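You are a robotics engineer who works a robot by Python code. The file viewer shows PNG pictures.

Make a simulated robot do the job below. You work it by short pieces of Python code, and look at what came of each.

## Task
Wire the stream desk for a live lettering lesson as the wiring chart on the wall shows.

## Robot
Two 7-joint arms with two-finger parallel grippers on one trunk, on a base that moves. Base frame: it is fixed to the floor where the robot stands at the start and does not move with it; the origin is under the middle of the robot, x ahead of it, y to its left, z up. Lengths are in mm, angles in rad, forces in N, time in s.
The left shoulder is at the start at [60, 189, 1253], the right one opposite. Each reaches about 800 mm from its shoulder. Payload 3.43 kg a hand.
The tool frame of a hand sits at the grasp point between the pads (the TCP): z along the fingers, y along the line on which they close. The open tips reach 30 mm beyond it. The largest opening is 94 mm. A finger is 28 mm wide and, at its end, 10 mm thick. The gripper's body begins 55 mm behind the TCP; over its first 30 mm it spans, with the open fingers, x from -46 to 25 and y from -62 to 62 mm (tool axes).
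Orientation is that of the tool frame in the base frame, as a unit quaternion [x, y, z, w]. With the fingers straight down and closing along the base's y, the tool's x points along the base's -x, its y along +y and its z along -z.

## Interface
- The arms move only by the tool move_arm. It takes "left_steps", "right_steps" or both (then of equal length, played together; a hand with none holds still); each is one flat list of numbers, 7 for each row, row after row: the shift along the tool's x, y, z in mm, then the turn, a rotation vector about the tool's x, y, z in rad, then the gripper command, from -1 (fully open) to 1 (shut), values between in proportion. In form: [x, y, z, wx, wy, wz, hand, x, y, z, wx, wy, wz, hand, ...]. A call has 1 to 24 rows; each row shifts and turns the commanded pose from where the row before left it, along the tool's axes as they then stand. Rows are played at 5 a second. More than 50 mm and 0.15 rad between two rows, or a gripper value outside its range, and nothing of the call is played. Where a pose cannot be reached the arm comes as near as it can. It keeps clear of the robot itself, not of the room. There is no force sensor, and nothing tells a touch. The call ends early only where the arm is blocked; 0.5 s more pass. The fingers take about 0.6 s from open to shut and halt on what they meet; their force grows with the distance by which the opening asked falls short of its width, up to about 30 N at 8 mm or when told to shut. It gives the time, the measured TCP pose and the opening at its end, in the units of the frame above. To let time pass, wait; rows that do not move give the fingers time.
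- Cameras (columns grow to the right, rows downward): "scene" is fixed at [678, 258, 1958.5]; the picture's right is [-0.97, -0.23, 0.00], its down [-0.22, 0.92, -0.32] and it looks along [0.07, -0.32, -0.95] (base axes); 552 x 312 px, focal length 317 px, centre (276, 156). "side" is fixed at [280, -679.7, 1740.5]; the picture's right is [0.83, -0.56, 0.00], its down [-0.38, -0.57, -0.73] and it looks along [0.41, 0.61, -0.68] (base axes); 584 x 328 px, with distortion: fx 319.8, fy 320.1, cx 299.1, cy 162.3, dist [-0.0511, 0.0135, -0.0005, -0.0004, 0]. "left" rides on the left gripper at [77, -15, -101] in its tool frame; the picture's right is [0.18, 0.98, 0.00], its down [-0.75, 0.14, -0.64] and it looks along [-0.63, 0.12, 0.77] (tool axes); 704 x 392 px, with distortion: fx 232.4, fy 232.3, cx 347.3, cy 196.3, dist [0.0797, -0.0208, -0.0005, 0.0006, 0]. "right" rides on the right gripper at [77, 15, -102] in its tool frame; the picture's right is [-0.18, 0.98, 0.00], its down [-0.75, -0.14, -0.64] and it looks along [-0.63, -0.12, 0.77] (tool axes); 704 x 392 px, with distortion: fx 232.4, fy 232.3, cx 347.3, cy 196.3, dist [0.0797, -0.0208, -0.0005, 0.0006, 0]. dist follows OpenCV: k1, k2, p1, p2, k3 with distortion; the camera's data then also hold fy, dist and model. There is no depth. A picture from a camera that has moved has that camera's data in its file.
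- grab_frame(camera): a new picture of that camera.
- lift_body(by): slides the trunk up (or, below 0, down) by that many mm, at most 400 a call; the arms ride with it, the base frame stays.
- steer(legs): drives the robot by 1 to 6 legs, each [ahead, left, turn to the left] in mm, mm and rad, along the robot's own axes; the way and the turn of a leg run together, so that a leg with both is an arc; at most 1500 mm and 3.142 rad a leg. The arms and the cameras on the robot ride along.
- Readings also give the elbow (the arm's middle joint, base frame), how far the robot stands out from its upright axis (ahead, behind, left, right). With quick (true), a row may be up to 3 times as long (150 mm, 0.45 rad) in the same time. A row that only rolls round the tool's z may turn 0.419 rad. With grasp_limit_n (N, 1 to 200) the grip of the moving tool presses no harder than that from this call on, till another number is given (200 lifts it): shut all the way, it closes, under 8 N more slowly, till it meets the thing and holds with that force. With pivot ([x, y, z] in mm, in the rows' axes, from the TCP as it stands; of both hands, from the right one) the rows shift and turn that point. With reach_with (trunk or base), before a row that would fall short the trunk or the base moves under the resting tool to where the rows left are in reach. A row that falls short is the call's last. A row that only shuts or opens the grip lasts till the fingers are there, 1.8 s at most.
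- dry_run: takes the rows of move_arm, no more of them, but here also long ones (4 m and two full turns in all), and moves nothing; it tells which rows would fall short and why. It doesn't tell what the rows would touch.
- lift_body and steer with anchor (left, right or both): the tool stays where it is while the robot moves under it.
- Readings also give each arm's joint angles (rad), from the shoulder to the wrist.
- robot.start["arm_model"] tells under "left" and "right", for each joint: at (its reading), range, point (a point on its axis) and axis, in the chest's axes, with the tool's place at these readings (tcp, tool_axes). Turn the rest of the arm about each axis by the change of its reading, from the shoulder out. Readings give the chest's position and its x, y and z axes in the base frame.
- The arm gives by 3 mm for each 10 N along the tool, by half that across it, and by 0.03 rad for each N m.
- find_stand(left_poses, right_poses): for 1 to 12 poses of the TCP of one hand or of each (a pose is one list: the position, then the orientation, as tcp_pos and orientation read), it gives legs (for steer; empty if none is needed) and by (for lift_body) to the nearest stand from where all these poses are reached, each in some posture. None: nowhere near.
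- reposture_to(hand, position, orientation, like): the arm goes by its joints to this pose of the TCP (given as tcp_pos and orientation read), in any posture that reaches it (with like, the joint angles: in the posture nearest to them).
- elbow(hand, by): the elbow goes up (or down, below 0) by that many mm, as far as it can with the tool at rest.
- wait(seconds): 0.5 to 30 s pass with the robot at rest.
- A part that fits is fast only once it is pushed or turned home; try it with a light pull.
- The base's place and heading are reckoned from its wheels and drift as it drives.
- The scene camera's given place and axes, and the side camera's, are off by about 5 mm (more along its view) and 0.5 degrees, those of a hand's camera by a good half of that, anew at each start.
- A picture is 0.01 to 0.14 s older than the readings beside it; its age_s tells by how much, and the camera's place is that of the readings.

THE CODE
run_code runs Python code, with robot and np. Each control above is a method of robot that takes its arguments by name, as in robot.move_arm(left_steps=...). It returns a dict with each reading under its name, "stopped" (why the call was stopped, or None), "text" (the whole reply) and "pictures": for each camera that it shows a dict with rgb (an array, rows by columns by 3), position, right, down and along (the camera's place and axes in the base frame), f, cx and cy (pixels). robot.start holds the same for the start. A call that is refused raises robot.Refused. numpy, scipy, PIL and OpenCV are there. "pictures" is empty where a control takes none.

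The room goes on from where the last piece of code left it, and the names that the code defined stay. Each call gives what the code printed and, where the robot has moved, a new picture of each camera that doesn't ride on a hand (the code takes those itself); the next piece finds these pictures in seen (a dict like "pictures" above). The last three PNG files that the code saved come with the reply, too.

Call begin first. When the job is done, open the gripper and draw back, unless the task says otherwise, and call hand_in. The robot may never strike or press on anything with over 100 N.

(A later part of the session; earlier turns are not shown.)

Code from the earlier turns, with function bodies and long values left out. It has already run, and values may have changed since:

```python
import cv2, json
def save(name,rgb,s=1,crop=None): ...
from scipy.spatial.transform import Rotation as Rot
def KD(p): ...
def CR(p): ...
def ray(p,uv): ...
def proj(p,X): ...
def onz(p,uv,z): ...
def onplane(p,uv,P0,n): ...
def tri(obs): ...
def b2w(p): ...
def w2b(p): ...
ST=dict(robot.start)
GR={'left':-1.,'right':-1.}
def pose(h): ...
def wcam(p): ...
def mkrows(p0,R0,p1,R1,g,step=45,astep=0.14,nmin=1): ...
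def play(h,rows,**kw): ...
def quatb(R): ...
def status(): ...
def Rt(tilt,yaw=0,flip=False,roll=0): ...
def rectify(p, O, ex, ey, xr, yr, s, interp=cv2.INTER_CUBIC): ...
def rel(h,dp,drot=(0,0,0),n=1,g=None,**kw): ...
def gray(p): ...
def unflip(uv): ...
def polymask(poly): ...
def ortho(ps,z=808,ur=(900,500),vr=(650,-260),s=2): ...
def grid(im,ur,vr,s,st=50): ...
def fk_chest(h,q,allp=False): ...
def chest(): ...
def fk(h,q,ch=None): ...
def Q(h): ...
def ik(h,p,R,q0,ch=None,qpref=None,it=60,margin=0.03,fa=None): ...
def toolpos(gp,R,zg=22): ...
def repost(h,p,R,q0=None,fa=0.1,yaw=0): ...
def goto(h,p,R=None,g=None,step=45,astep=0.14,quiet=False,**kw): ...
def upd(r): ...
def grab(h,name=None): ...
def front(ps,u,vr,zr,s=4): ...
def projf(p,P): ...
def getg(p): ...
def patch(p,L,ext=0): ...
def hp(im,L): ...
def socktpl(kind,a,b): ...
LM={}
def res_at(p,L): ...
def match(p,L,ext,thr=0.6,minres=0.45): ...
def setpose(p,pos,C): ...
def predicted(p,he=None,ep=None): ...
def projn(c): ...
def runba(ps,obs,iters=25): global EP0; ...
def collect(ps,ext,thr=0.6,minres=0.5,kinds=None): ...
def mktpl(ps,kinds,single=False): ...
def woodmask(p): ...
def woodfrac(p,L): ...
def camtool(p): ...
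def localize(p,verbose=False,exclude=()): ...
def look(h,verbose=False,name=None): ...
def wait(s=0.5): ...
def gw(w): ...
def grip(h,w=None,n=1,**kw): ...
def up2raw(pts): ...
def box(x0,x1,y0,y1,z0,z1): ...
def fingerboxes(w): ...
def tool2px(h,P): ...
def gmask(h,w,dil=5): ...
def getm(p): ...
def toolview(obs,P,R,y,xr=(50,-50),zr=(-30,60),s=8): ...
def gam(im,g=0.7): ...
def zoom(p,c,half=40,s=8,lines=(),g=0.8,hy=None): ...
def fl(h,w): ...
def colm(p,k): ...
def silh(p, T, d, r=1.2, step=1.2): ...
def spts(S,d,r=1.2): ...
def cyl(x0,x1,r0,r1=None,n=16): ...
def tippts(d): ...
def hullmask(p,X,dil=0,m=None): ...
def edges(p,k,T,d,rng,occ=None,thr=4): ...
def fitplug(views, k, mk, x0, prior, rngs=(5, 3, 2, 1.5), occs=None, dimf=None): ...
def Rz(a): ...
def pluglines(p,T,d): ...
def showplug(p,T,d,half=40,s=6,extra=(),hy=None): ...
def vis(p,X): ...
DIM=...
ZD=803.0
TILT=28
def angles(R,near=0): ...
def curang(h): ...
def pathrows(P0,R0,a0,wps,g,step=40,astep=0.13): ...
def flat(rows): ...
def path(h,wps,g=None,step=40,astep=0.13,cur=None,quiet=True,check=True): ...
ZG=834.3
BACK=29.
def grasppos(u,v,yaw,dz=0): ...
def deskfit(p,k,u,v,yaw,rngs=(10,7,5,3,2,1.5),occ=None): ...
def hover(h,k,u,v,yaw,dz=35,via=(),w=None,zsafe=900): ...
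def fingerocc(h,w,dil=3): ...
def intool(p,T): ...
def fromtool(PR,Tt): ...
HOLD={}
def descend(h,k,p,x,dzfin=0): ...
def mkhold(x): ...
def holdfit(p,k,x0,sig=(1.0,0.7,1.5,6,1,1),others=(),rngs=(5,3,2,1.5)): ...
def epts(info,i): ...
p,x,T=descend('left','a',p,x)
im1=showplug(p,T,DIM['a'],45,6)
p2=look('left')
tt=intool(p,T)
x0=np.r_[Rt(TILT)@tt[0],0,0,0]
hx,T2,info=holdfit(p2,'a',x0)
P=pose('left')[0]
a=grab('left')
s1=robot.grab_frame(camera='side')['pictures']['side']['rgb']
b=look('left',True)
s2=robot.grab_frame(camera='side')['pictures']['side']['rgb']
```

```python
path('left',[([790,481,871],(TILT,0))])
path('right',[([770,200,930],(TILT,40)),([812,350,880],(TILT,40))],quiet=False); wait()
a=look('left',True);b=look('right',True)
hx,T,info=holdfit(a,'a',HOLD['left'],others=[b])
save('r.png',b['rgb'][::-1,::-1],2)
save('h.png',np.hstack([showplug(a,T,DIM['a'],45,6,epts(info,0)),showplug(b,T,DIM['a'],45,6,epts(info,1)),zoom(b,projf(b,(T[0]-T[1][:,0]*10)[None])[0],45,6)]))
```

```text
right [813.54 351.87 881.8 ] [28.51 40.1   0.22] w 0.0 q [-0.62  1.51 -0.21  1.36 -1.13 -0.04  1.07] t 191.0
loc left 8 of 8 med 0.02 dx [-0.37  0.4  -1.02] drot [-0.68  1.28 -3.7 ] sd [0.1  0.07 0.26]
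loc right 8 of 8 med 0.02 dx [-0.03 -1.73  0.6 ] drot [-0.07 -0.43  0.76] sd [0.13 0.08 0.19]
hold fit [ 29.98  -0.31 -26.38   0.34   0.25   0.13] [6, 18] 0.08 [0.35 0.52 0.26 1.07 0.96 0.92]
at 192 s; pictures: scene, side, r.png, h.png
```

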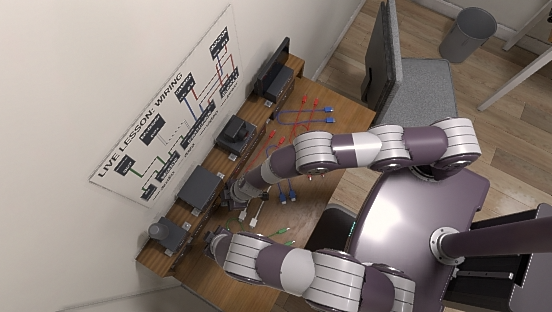

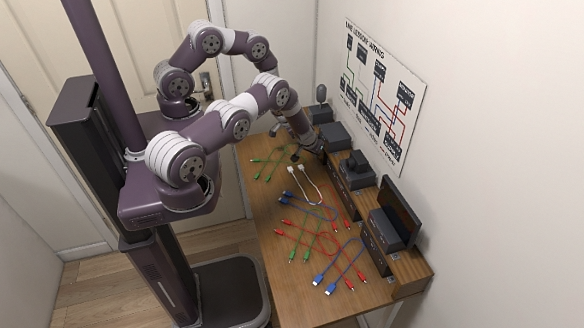

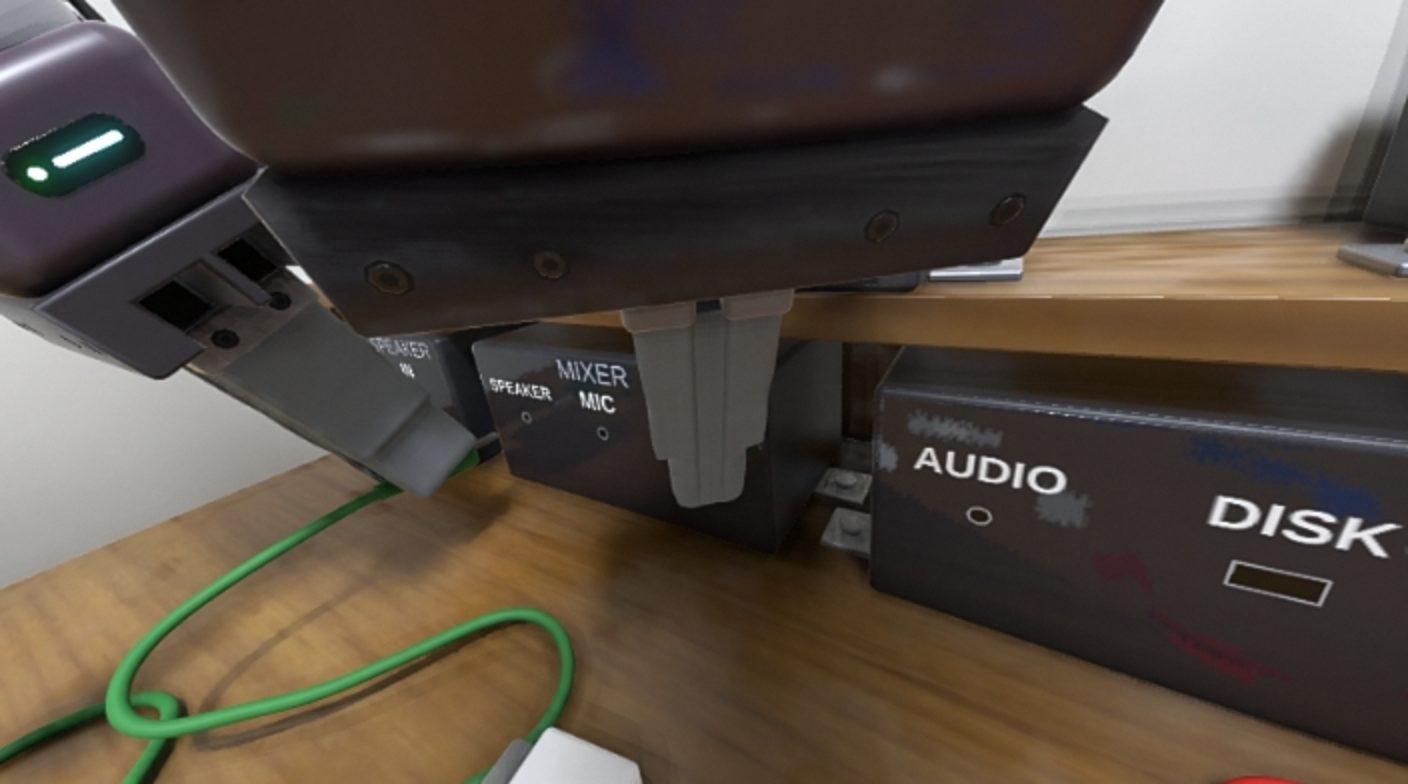

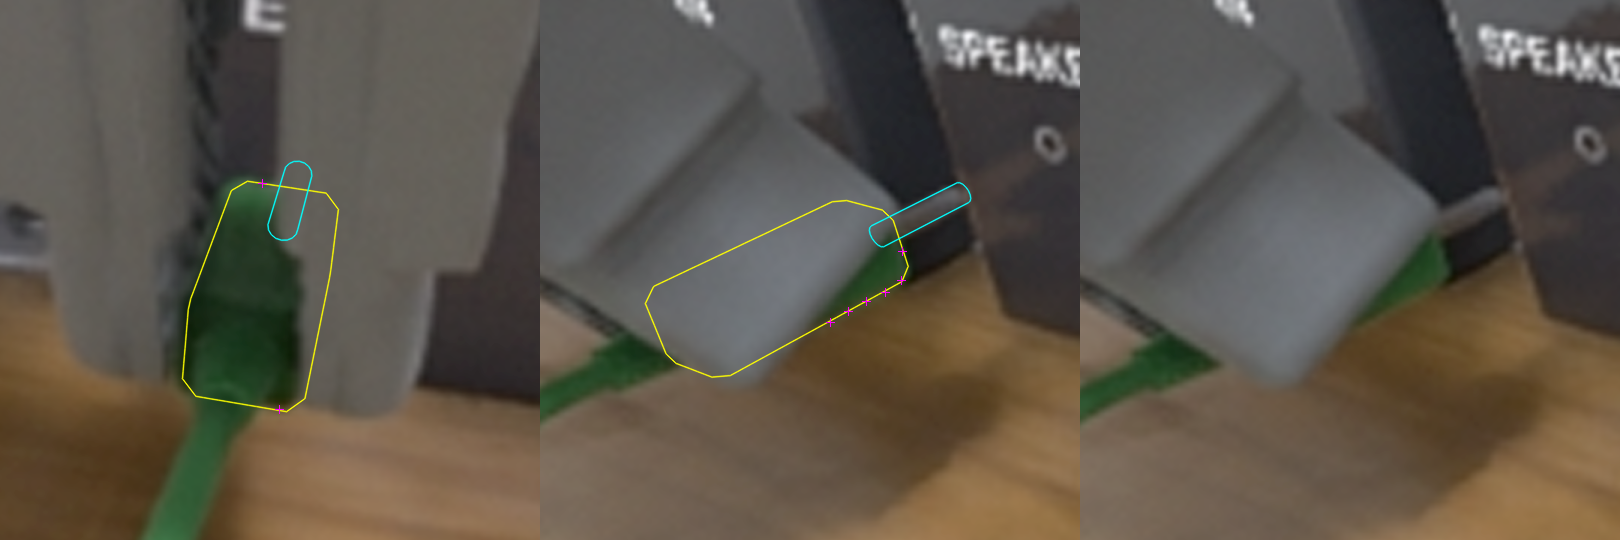

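```python
RS=Rz(0.29);NS=RS[:,0]
def sockpos(n): return LM[n]['X']+NS*0.35
def plugerr(p,n,hx):
    T=fromtool(camtool(p),mkhold(hx)); d=DIM[LM[n]['kind']]
    e=RS.T@(T[0]+T[1][:,0]*d['tl']-sockpos(n)); return e,np.degrees(Rot.from_matrix(RS.T@T[1]).as_rotvec()),T
def step(h,p,dp,drot=(0,0,0),about=None,n=1,**kw):
    P,R=camtool(p); dR=Rot.from_rotvec(np.radians(drot)).as_matrix(); c=P if about is None else about
    P1=c+dR@(P-c)+RS@np.array(dp,float)
    rows=mkrows(P,R,P1,dR@R,GR[h],nmin=n); r=upd(robot.move_arm(**{h+'_steps':flat(rows)},**kw)); wait()
    if r['stopped'] or [k for k in r if 'out of reach' in k]: print('!!',r['text'])
def servo(h,n,gap,tol=0.3,maxit=8,tolu=1.0,off=(0,0)):
    for it in range(maxit+1):
        p=look(h); e,er,T=plugerr(p,n,HOLD[h]); d=np.array([-gap,off[0],off[1]])-e
        print(' servo',e,'rot',er,'loc',p['loc'],'sd',np.sqrt(np.diag(p['cov']))[:3] if p['loc'] else None)
        if p['loc']<2: raise RuntimeError('not localized')
        if it==maxit or (np.hypot(d[1],d[2])<tol and abs(d[0])<tolu and np.abs(er).max()<0.6): return p,e
        if abs(d[0])<tolu*0.7: d[0]=0
        big=np.abs(er).max()>0.4
        step(h,p,d,-er if big else (0,0,0),about=T[0]+T[1][:,0]*DIM[LM[n]['kind']]['tl'],n=max(1,int(np.linalg.norm(d)/6)))
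def both(h,n,name='h.png',fit=True,half=40,s=6):
    o='right' if h=='left' else 'left'; k=LM[n]['kind']
    a=look(h);b=look(o); T=fromtool(camtool(a),mkhold(HOLD[h])); hx=HOLD[h]
    if fit: hx,T2,info=holdfit(a,k,HOLD[h],sig=(1.5,0.25,1.5,5,0.5,0.5),others=[b],rngs=(4,3,2,1.5))
    else: T2=T
    print('tip err',plugerr(a,n,hx)[:2],'loc',a['loc'],b['loc'])
    c=projf(b,(T[0]+T[1][:,0]*2)[None])[0]
    sk=[(projf(b,sockpos(n)[None]),(255,0,0))]
    save(name,np.hstack([showplug(a,T2,DIM[k],half*2/3,s,hy=half)[:int(2*half*s)],zoom(b,c,half,s,pluglines(b,T2,DIM[k])+sk),zoom(b,c,half,s)]))
    return hx,a,b
HOLD['left']=holdfit(a,'a',HOLD['left']*[1,0,1,1,0,0],sig=(1.5,0.25,1.5,5,0.5,0.5),others=[b])[0]
p,e=servo('left','MX_SPK',2.5)
hx,a,b=both('left','MX_SPK')
```

```text
hold fit [ 30.1   -0.04 -26.42   1.21   0.05   0.02] [7, 17] 0.06 [0.22 0.24 0.2  1.45 0.5  0.49]
 servo [-17.34  -0.83   0.02] rot [ 0.23 -1.2  -0.37] loc 8 sd [0.1  0.07 0.26]
 servo [-0.68 -0.41  0.73] rot [ 0.08 -0.14 -0.34] loc 11 sd [0.04 0.06 0.11]
 servo [-2.68  0.49  0.12] rot [ 0.08 -0.07 -0.33] loc 8 sd [0.11 0.06 0.25]
 servo [-2.86 -0.4  -0.14] rot [ 0.09 -0.01 -0.33] loc 8 sd [0.11 0.06 0.24]
 servo [-2.87 -0.39 -0.14] rot [ 0.09 -0.01 -0.33] loc 8 sd [0.11 0.06 0.24]
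 servo [-2.19 -0.78 -0.41] rot [ 0.09 -0.03 -0.33] loc 8 sd [0.1  0.07 0.24]
 servo [-1.89  0.19  0.05] rot [ 0.08 -0.04 -0.33] loc 8 sd [0.11 0.06 0.24]
hold fit [ 30.07  -0.09 -26.57   0.99   0.03   0.15] [7, 13] 0.21 [0.26 0.25 0.21 0.78 0.5  0.49]
tip err (array([-1.92,  0.14, -0.15]), array([ 0.21,  0.19, -0.35])) loc 8 8
at 199 s; pictures: scene, side, h.png
```

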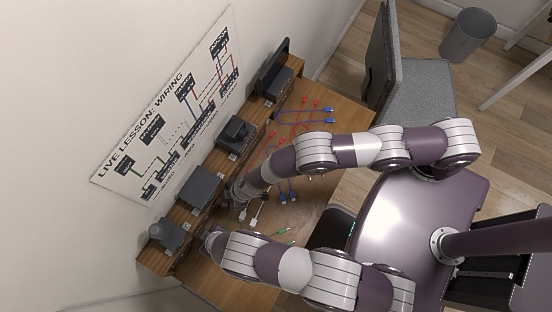

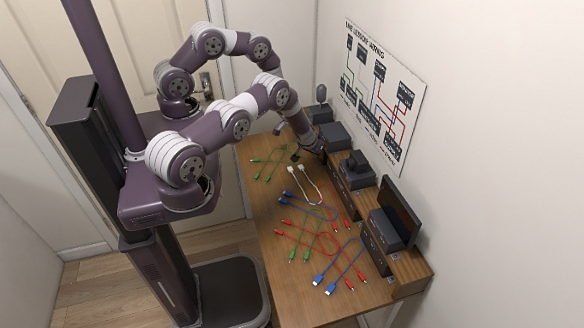

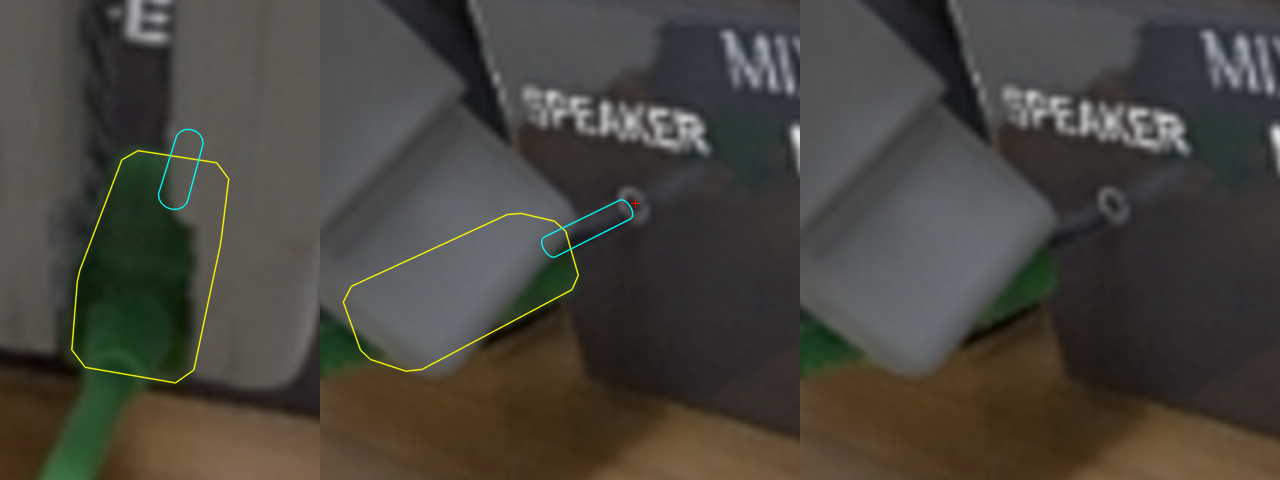

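```python
def push(h,n,steps,corr=0.5,stall=2.5):
    p=look(h); e,er,T=plugerr(p,n,HOLD[h]); cmd=e[0]
    for s in steps:
        d=np.array([s,0,0.]); lat=-e[1:]; d[1:]=np.where(np.abs(lat)>0.3,lat*corr,0)
        step(h,p,d,n=max(1,int(abs(s)/2))); cmd+=s
        p=look(h); e,er,T=plugerr(p,n,HOLD[h]); print(' push cmd',round(cmd,1),'tip',e,'rot',er,'loc',p['loc'],'w',ST[h+'_grip_width'])
        if cmd-e[0]>stall: print(' stalled');break
    return p,e,cmd
p,e,cmd=push('left','MX_SPK',[2.5,2.5,2.5])
hx,a,b=both('left','MX_SPK')
```

```text
push cmd 0.6 tip [-0.29  0.28 -0.19] rot [ 0.09 -0.13 -0.34] loc 10 w 11.7
 push cmd 3.1 tip [ 2.23 -0.46  0.83] rot [-0.07 -0.17 -0.32] loc 10 w 11.7
 push cmd 5.6 tip [ 3.28 -0.45  0.71] rot [-0.15 -0.23 -0.19] loc 10 w 11.7
hold fit [ 30.14  -0.07 -26.65   1.04   0.05   0.12] [7, 14] 0.11 [0.28 0.24 0.18 0.75 0.5  0.49]
tip err (array([ 3.31, -0.48,  0.44]), array([-0.06, -0.06, -0.19])) loc 10 7
at 202 s; pictures: scene, side, h.png
```

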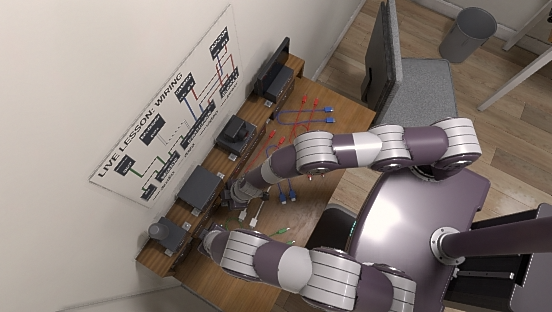

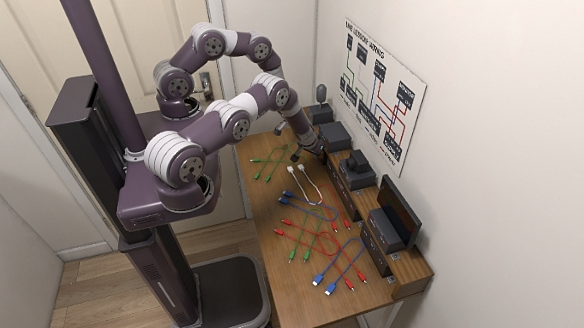

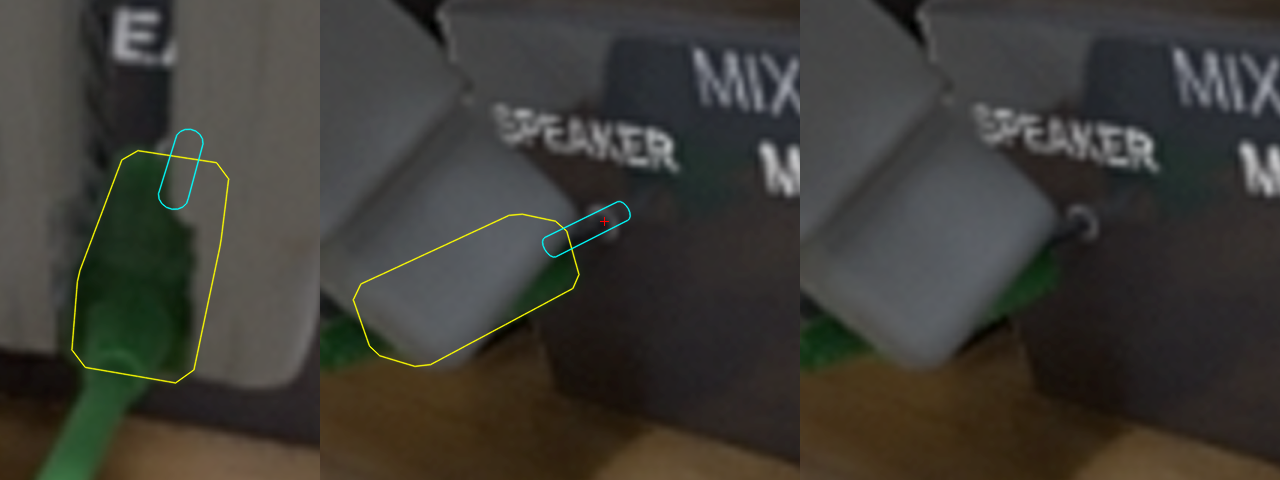

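```python
p,e,cmd=push('left','MX_SPK',[2.5,2.5,2.5,2.5,2],stall=3)
hx,a,b=both('left','MX_SPK')
```

```text
push cmd 5.8 tip [ 4.26 -0.41  0.58] rot [-0.17 -0.27 -0.19] loc 10 w 11.7
 push cmd 8.3 tip [ 7.02 -0.41  0.68] rot [-0.21 -0.21 -0.29] loc 12 w 11.7
 push cmd 10.8 tip [ 7.79 -0.41  0.67] rot [-0.2   0.04 -0.26] loc 12 w 11.7
 push cmd 13.3 tip [ 8.79 -0.33  0.55] rot [-0.21  0.03 -0.26] loc 10 w 11.4
 stalled
hold fit [ 30.05  -0.07 -26.44   0.83   0.04   0.14] [5, 13] 0.19 [0.32 0.25 0.21 1.01 0.5  0.49]
tip err (array([ 8.74, -0.36,  0.43]), array([-0.1 ,  0.42, -0.27])) loc 10 7
at 206 s; pictures: scene, side, h.png
```

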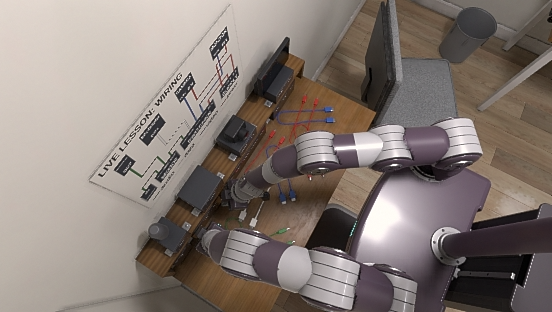

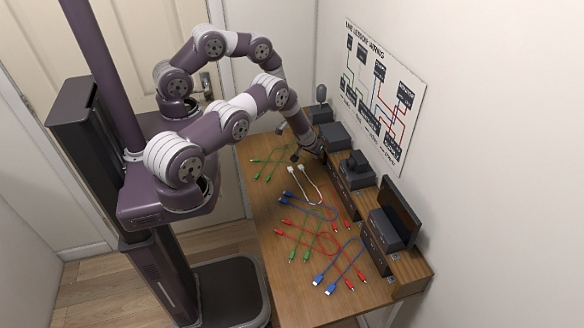

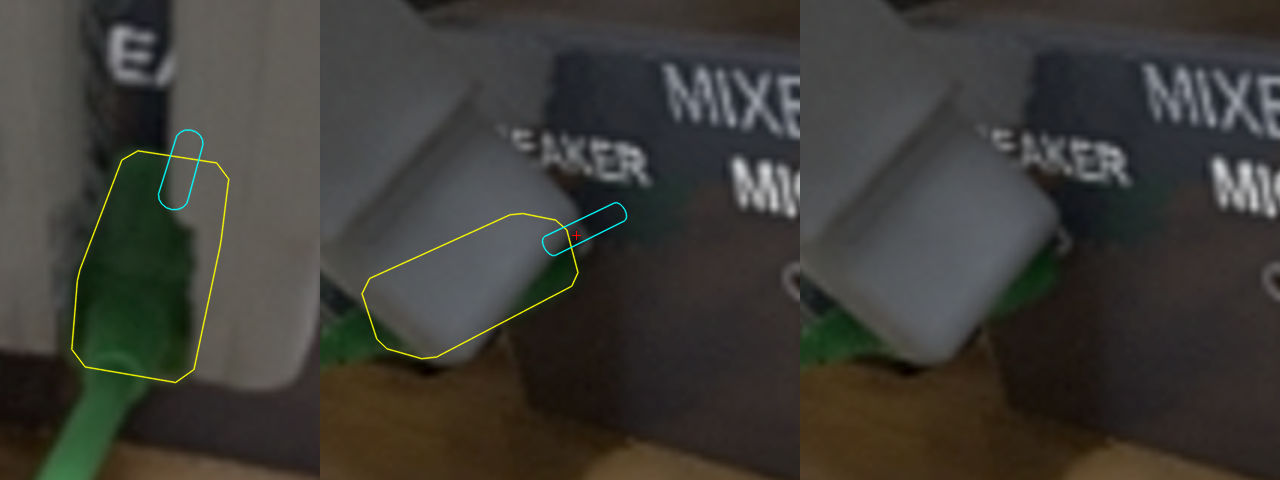

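```python
step('left',look('left'),[0,-0.8,1.2]); print(plugerr(look('left'),'MX_SPK',HOLD['left'])[:2])
p,e,cmd=push('left','MX_SPK',[2,2,2],corr=0,stall=3)
hx,a,b=both('left','MX_SPK')
```

```text
(array([ 9.19, -0.33,  0.55]), array([-0.14,  0.36, -0.02]))
 push cmd 11.2 tip [ 9.39 -0.35  0.55] rot [-0.12  0.49  0.05] loc 11 w 11.8
 push cmd 13.2 tip [12.67 -0.37  0.48] rot [-0.15  0.4  -0.11] loc 11 w 11.8
 push cmd 15.2 tip [13.58 -0.34  0.38] rot [-0.17  0.54  0.01] loc 11 w 11.8
hold fit [ 30.7   -0.06 -26.75   1.06   0.05   0.04] [3, 9] 0.08 [0.46 0.25 0.21 1.09 0.5  0.5 ]
tip err (array([14.17, -0.36, -0.01]), array([-0.15,  0.7 ,  0.01])) loc 11 6
at 210 s; pictures: scene, side, h.png
```

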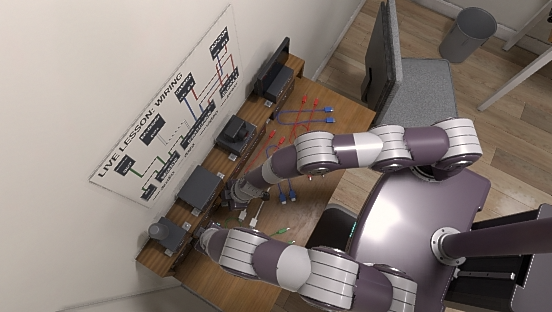

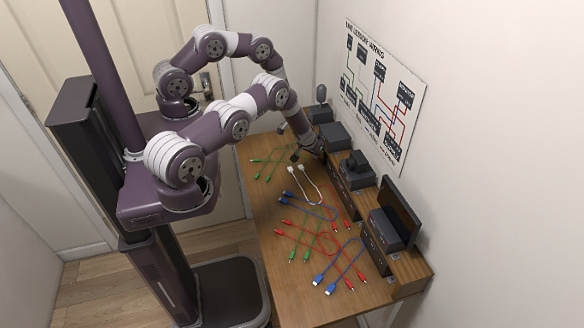

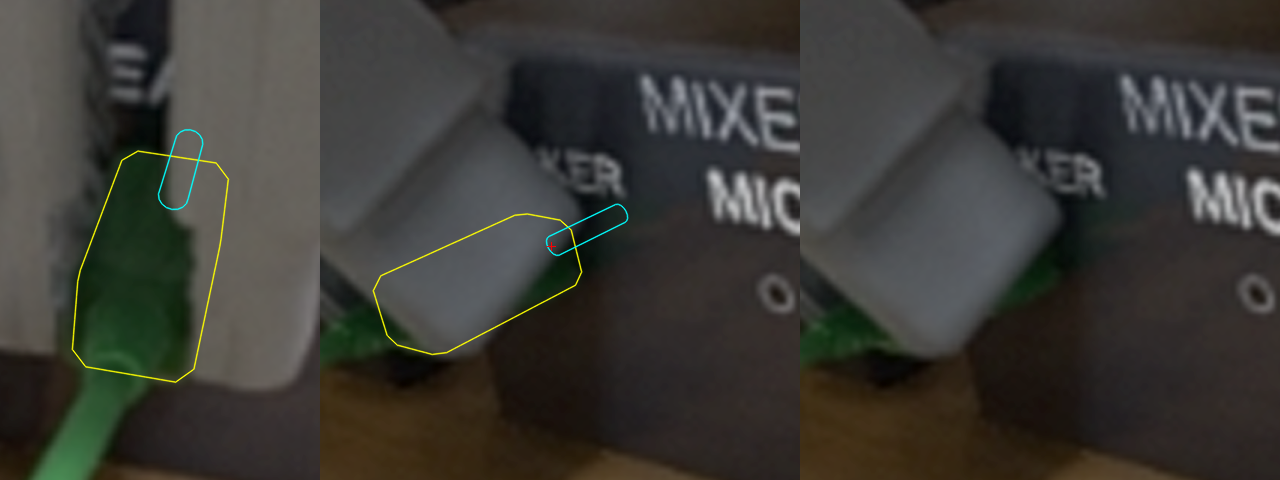

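```python
p,e,cmd=push('left','MX_SPK',[2],corr=0,stall=3)
for i in range(6):
    step('left',p,[-1.5,0,0]); p=look('left'); e,er,T=plugerr(p,'MX_SPK',HOLD['left']); print(-1.5*(i+1),e,er)
    if e[0]<13.0: break
hx,a,b=both('left','MX_SPK')
```

```text
push cmd 15.6 tip [13.57 -0.36  0.34] rot [-0.19  0.73 -0.14] loc 11 w 11.8
-1.5 [13.56 -0.35  0.36] [-0.17  0.68 -0.11]
-3.0 [13.58 -0.34  0.39] [-0.21  0.39 -0.1 ]
-4.5 [13.57 -0.38  0.4 ] [-0.21  0.28 -0.13]
-6.0 [13.62 -0.37  0.41] [-0.19  0.02 -0.18]
-7.5 [13.6  -0.36  0.41] [-0.18 -0.08 -0.11]
-9.0 [13.58 -0.35  0.46] [-0.2  -0.24 -0.17]
hold fit [ 30.6   -0.05 -26.39   1.39   0.07   0.02] [6, 8] 0.16 [0.45 0.25 0.22 1.03 0.5  0.5 ]
tip err (array([14.08, -0.36,  0.53]), array([-0.2 , -0.41, -0.15])) loc 11 7
at 216 s; pictures: scene, side, h.png
```

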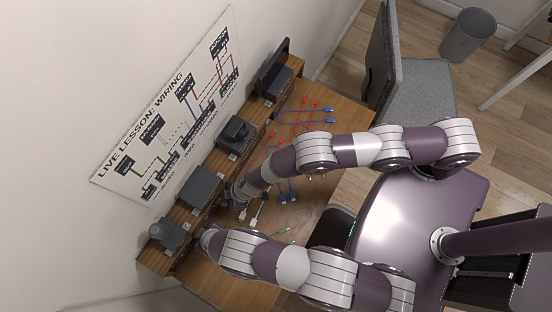

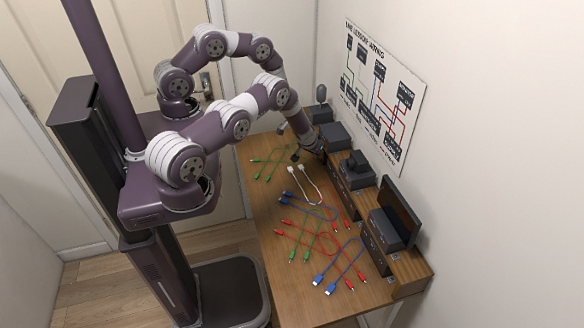

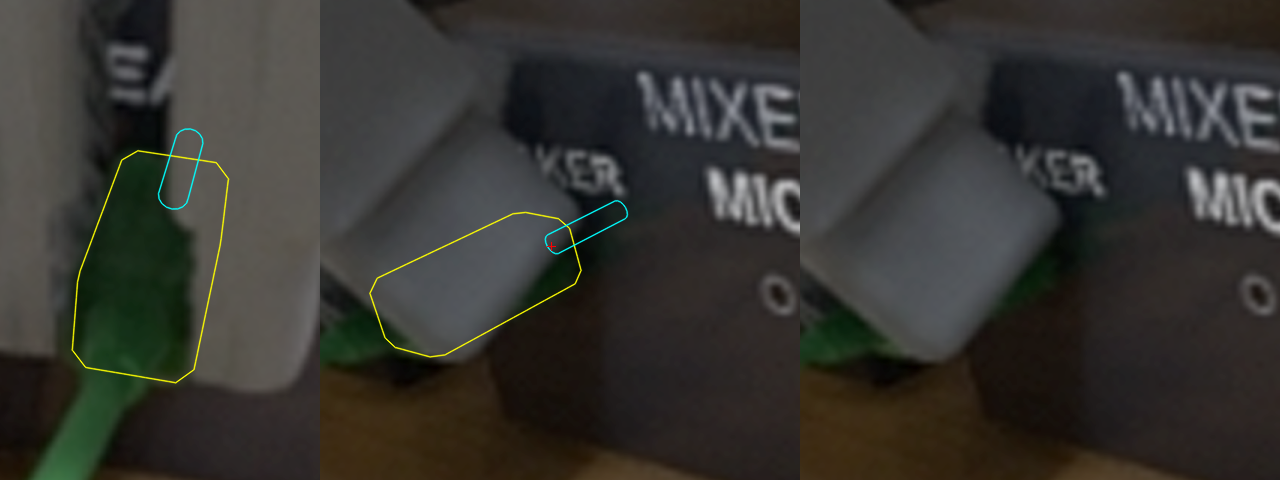

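```python
step('left',p,[-2,0,0]); p=look('left'); print('pull',plugerr(p,'MX_SPK',HOLD['left'])[:2])
step('left',p,[2.5,0,0]); p=look('left'); print('neutral',plugerr(p,'MX_SPK',HOLD['left'])[:2])
print(grip('left',26)); wait(); p=look('left'); print('open',plugerr(p,'MX_SPK',HOLD['left'])[:2])
P,R=pose('left'); path('left',[(P+[-14,0,26],(TILT,0))],step=10,check=False); wait()
def seated(n,views,name='h.png'):
    k=LM[n]['kind'];S=sockpos(n)
    mk=lambda x:(S+RS@x[:3],RS@Rot.from_rotvec(np.radians(x[3:])).as_matrix()); x0=np.zeros(6)
    x,info=fitplug(views,k,mk,x0,lambda x:x/[3,.5,.5,1.5,1.5,1.5],rngs=(4,3,2,1.5))
    print(n,'shoulder offset',x[:3],'rot',x[3:],info['n'],info['med'],info['sd'][:3])
    ims=[]
    for v in views: ims+=[showplug(v,mk(x),DIM[k],33,6),zoom(v,projf(v,(S-NS*10)[None])[0],33,6)]
    if name: save(name,np.hstack(ims))
    return x
a=look('left');b=look('right'); seated('MX_SPK',[a,b])
```

```text
pull (array([13.57, -0.34,  0.48]), array([-0.16, -0.19, -0.15]))
neutral (array([13.57, -0.33,  0.47]), array([-0.13, -0.04, -0.04]))
25.8
open (array([13.84,  0.13,  0.2 ]), array([-0.2 ,  0.03, -0.04]))
MX_SPK shoulder offset [-0.49 -0.2   0.63] rot [-1.3  -0.18 -1.66] [63, 59] 0.19 [0.14 0.1  0.12]
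at 221 s; pictures: scene, side, h.png
```

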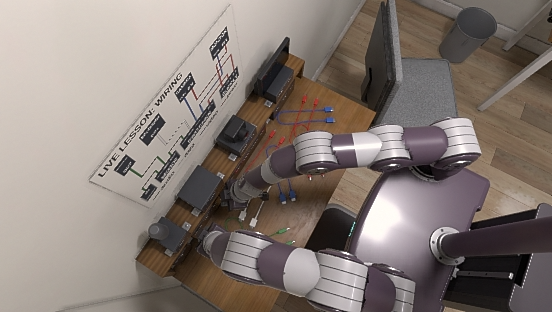

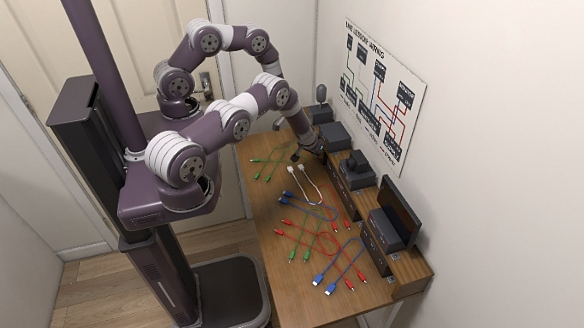

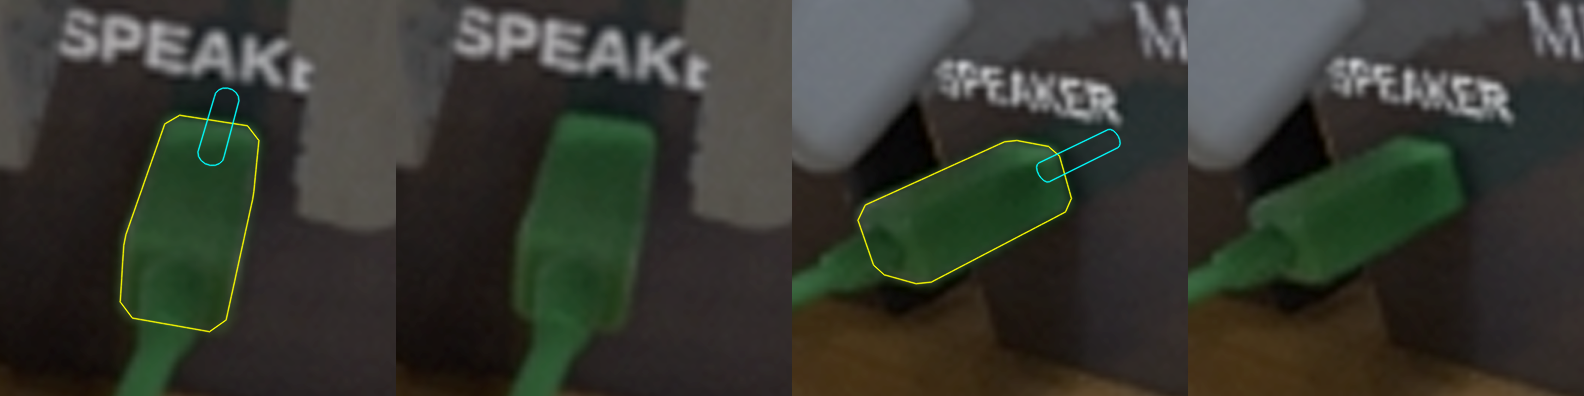

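```python
DONE={'MX_SPK':True}
path('right',[([780,300,920],(40,40)),([740,100,960],(40,10))],quiet=False)
P=pose('left')[0]
p,x=hover('left','a',570,463,166,via=[([760,490,930],(TILT,0)),([690,490,930],(TILT,80))],zsafe=920)
```

```text
right [741.03  99.56 959.5 ] [40.06 10.3   0.15] w 0.0 q [-0.25  0.21  1.18  1.62  0.09 -0.57 -0.01] t 223.8
left [595.41 455.81 870.5 ] [ 27.74 166.35  -0.06] w 29.8 q [ 0.13  1.    0.36  1.74  2.78 -0.52 -0.02] t 231.0
desk fit [568.7  463.66 163.57 808.63] [70] 0.18 [0.23 0.11 0.31 0.15]
at 231 s; pictures: scene, side, h.png
```

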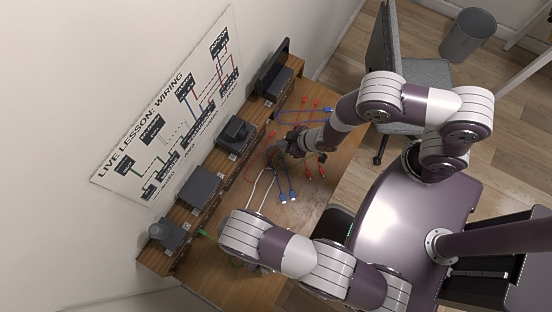

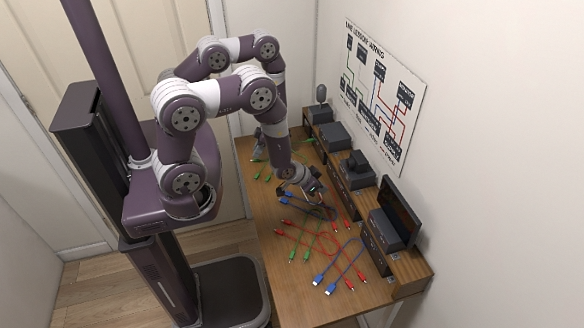

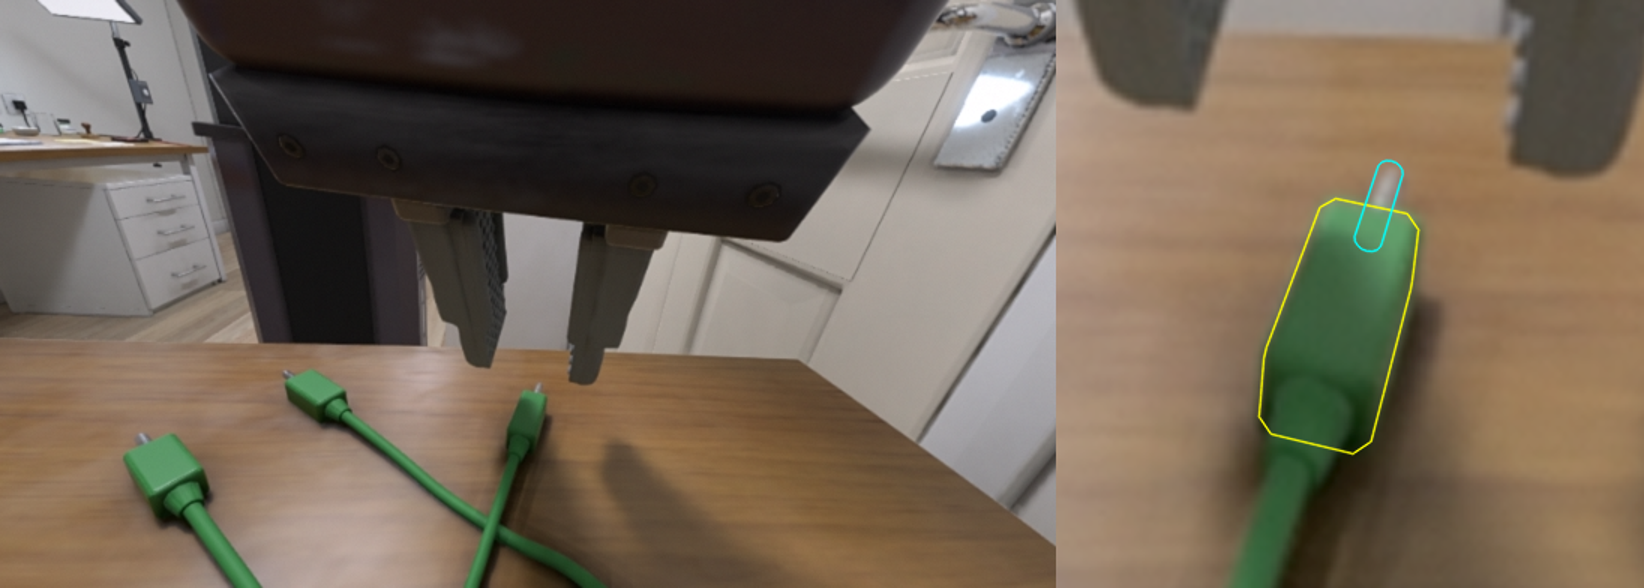

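```python
def look(h,verbose=False,name=None): return localize(grab(h,name),verbose,exclude=tuple(DONE))
def pick(h,k,p,x,name='pick.png',dzfin=0):
    p,x,T=descend(h,k,p,x,dzfin)
    im1=showplug(p,T,DIM[k],45,5)
    w=grip(h); wait(); p2=look(h); tt=intool(p,T); x0=np.r_[Rt(TILT)@tt[0],0,0,0];x0[1]=0; x0[3]=np.degrees(np.arcsin((Rt(TILT)@tt[1])[2,0]))
    HOLD[h]=x0; T2=fromtool(camtool(p2),mkhold(x0)); print('closed',ST[h+'_grip_width'],'hold',x0)
    if name: save(name,np.hstack([im1,showplug(p2,T2,DIM[k],45,5),zoom(p2,projf(p2,(T2[0]-T2[1][:,0]*10)[None])[0],45,5)]))
    if abs(ST[h+'_grip_width']-DIM[k]['W']+0.5)>1.2: raise RuntimeError('odd width')
def prepos(h,n,gap=17):
    d=DIM[LM[n]['kind']]; return sockpos(n)-NS*(gap+d['tl'])-HOLD[h][:3]
def observe(o,n,dv=135,u=810,dz=40,tilt=40,yaw=40,via=()):
    S=sockpos(n); s=1 if o=='right' else -1
    G=np.array([u,S[1]-s*dv,S[2]+dz])
    path(o,list(via)+[(G+[-35,-s*30,30],(tilt,s*yaw)),(G,(tilt,s*yaw))],g=1.,quiet=False); wait()
pick('left','a',p,x)
P=pose('left')[0]
path('left',[(P+[0,0,35],(TILT,164)),([660,520,900],(TILT,90)),([740,575,890],(TILT,15)),(prepos('left','SPK_IN'),(TILT,0))],step=20,astep=0.1,quiet=False)
observe('right','SPK_IN',via=[([770,300,960],(40,40))])
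hx,a,b=both('left','SPK_IN'); save('r.png',np.hstack([a['rgb'][::-1,::-1],b['rgb'][::-1,::-1]]),1.3)
```

```text
desk fit [571.7  463.76 163.66 808.61] [57] 0.34 [0.33 0.15 0.4  0.15]
to go (along, left, up) [-2.7  -0.52  0.84]
desk fit [570.63 464.15 163.03 808.63] [58] 0.24 [0.33 0.15 0.4  0.15]
left over [ 1.5   0.45 -1.91] yaw -0.6692869792802014
closed 12.0 hold [ 30.55   0.   -27.53   0.11   0.     0.  ]
left [787.83 575.58 870.5 ] [27.86 -0.45  0.08] w 11.7 q [ 0.5   0.97  0.51  1.42 -0.9  -0.3   0.41] t 242.6
right [809.4  442.34 881.7 ] [39.84 39.91  0.07] w 0.0 q [-0.77  1.31  0.28  0.93  0.61 -0.1  -0.55] t 246.0
hold fit [ 32.18  -0.05 -28.15  -0.21  -0.04   0.07] [5, 28] 0.11 [0.2  0.25 0.18 0.84 0.5  0.48]
tip err (array([-15.61,   0.18,  -0.27]), array([ 0.15,  0.31, -0.49])) loc 3 8
at 247 s; pictures: scene, side, pick.png, h.png, r.png
```

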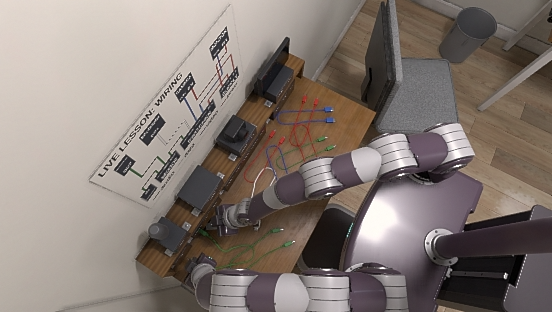

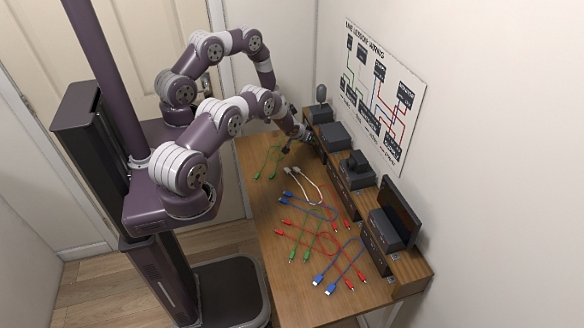

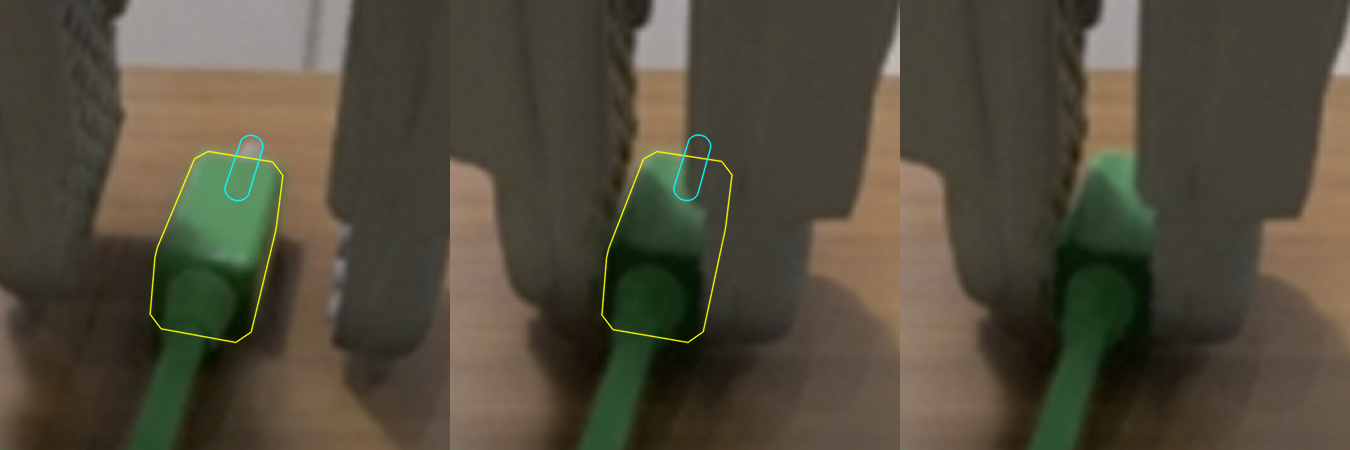

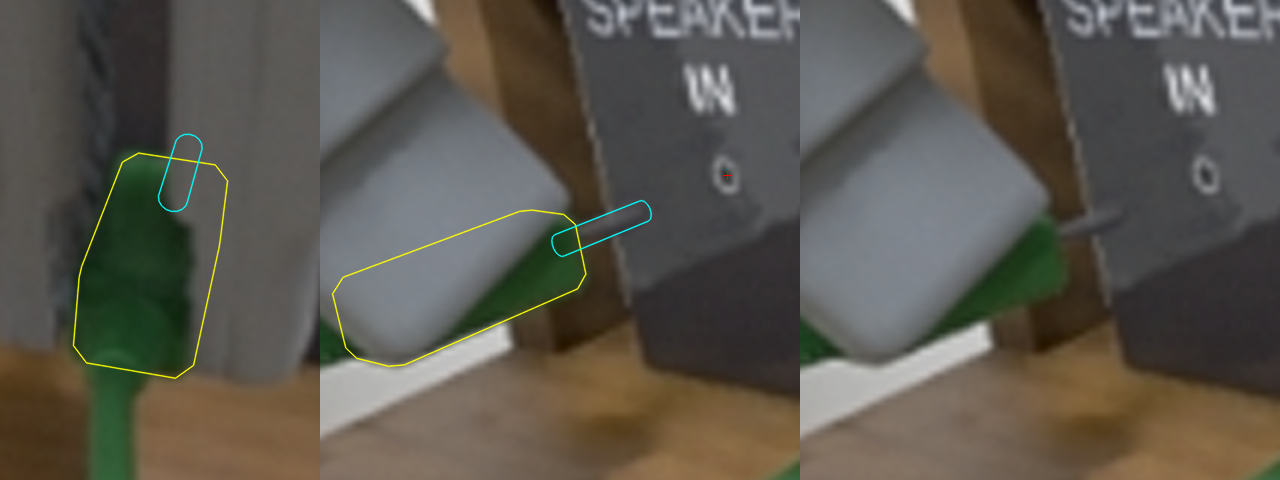

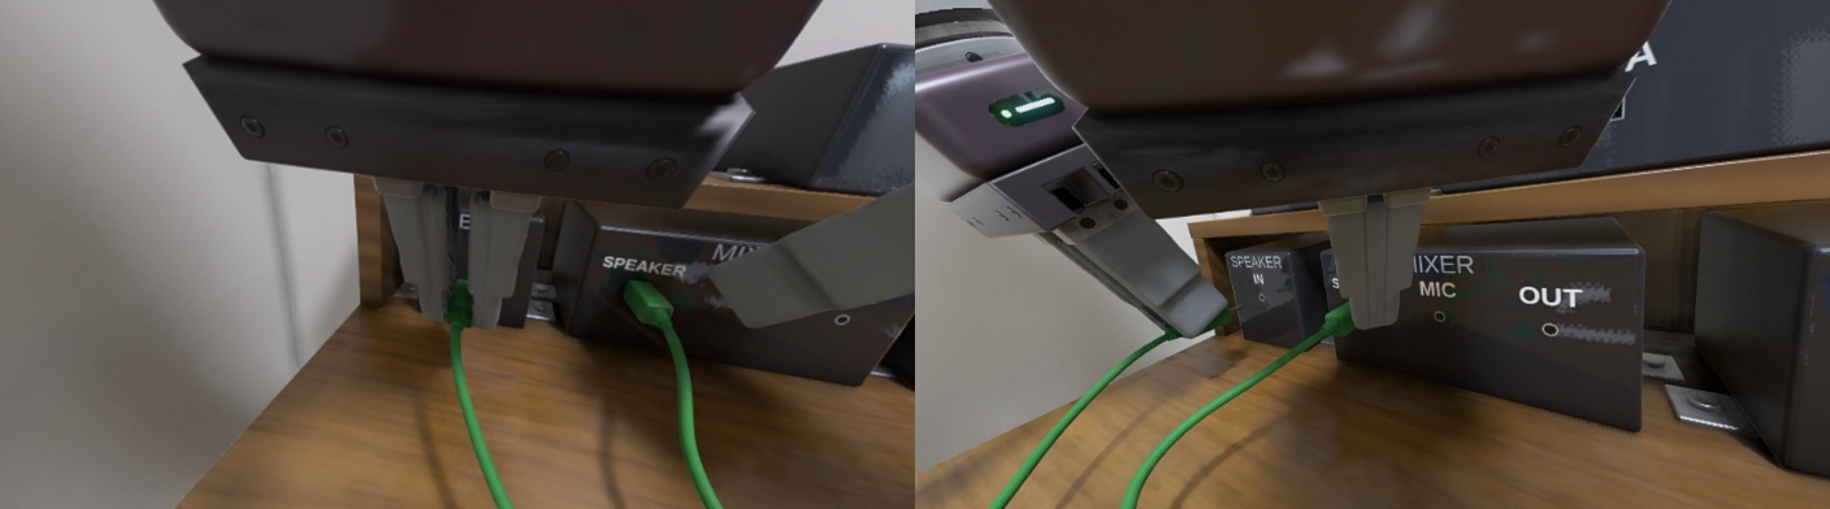

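```python
P,R=pose('right'); path('right',[(P+[-4,-10,24],(40,40))],check=False); wait()
hx,a,b=both('left','SPK_IN'); print(a['ob'],np.sqrt(np.diag(a['cov']))[:3]); HOLD['left']=hx*[1,0,1,1,0,0]
OFF={'left':(-0.3,0.4),'right':(0,0.4)}
p,e=servo('left','SPK_IN',2.5,off=OFF['left'])
hx,a,b=both('left','SPK_IN')
```

```text
hold fit [ 32.22  -0.05 -28.19   0.28   0.04   0.05] [6, 25] 0.07 [0.21 0.24 0.17 0.74 0.49 0.49]
tip err (array([-15.5 ,   0.23,  -0.32]), array([ 0.12, -0.18, -0.42])) loc 6 7
['MX_SPK_l', 'MX_MIC_l', 'MX_OUT', 'MX_OUT_l', 'tMIXa', 'tMIXb'] [0.38 0.15 0.32]
 servo [-15.49   0.27  -0.33] rot [ 0.06 -0.18 -0.47] loc 6 sd [0.38 0.15 0.32]
 servo [-2.9  -2.91  1.14] rot [-0.05 -0.1  -0.08] loc 6 sd [0.34 0.13 0.3 ]
 servo [-2.05 -0.54 -0.6 ] rot [-0.06 -0.07 -0.05] loc 5 sd [0.34 0.14 0.31]
 servo [-1.81  0.17  0.06] rot [-0.04 -0.09 -0.06] loc 5 sd [0.34 0.14 0.31]
 servo [-1.8   0.19  0.09] rot [-0.04 -0.09 -0.06] loc 5 sd [0.34 0.14 0.31]
 servo [-1.17 -0.03  0.82] rot [-0.01 -0.04 -0.04] loc 5 sd [0.33 0.14 0.31]
 servo [-2.53 -0.53  0.39] rot [-0.04 -0.05 -0.05] loc 5 sd [0.34 0.14 0.32]
hold fit [ 32.1   -0.02 -28.     1.52   0.01   0.09] [6, 22] 0.12 [0.27 0.25 0.2  1.1  0.5  0.49]
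tip err (array([-2.65, -0.56,  0.88]), array([ 0.04, -1.29, -0.03])) loc 5 8
at 255 s; pictures: scene, side, h.png
```

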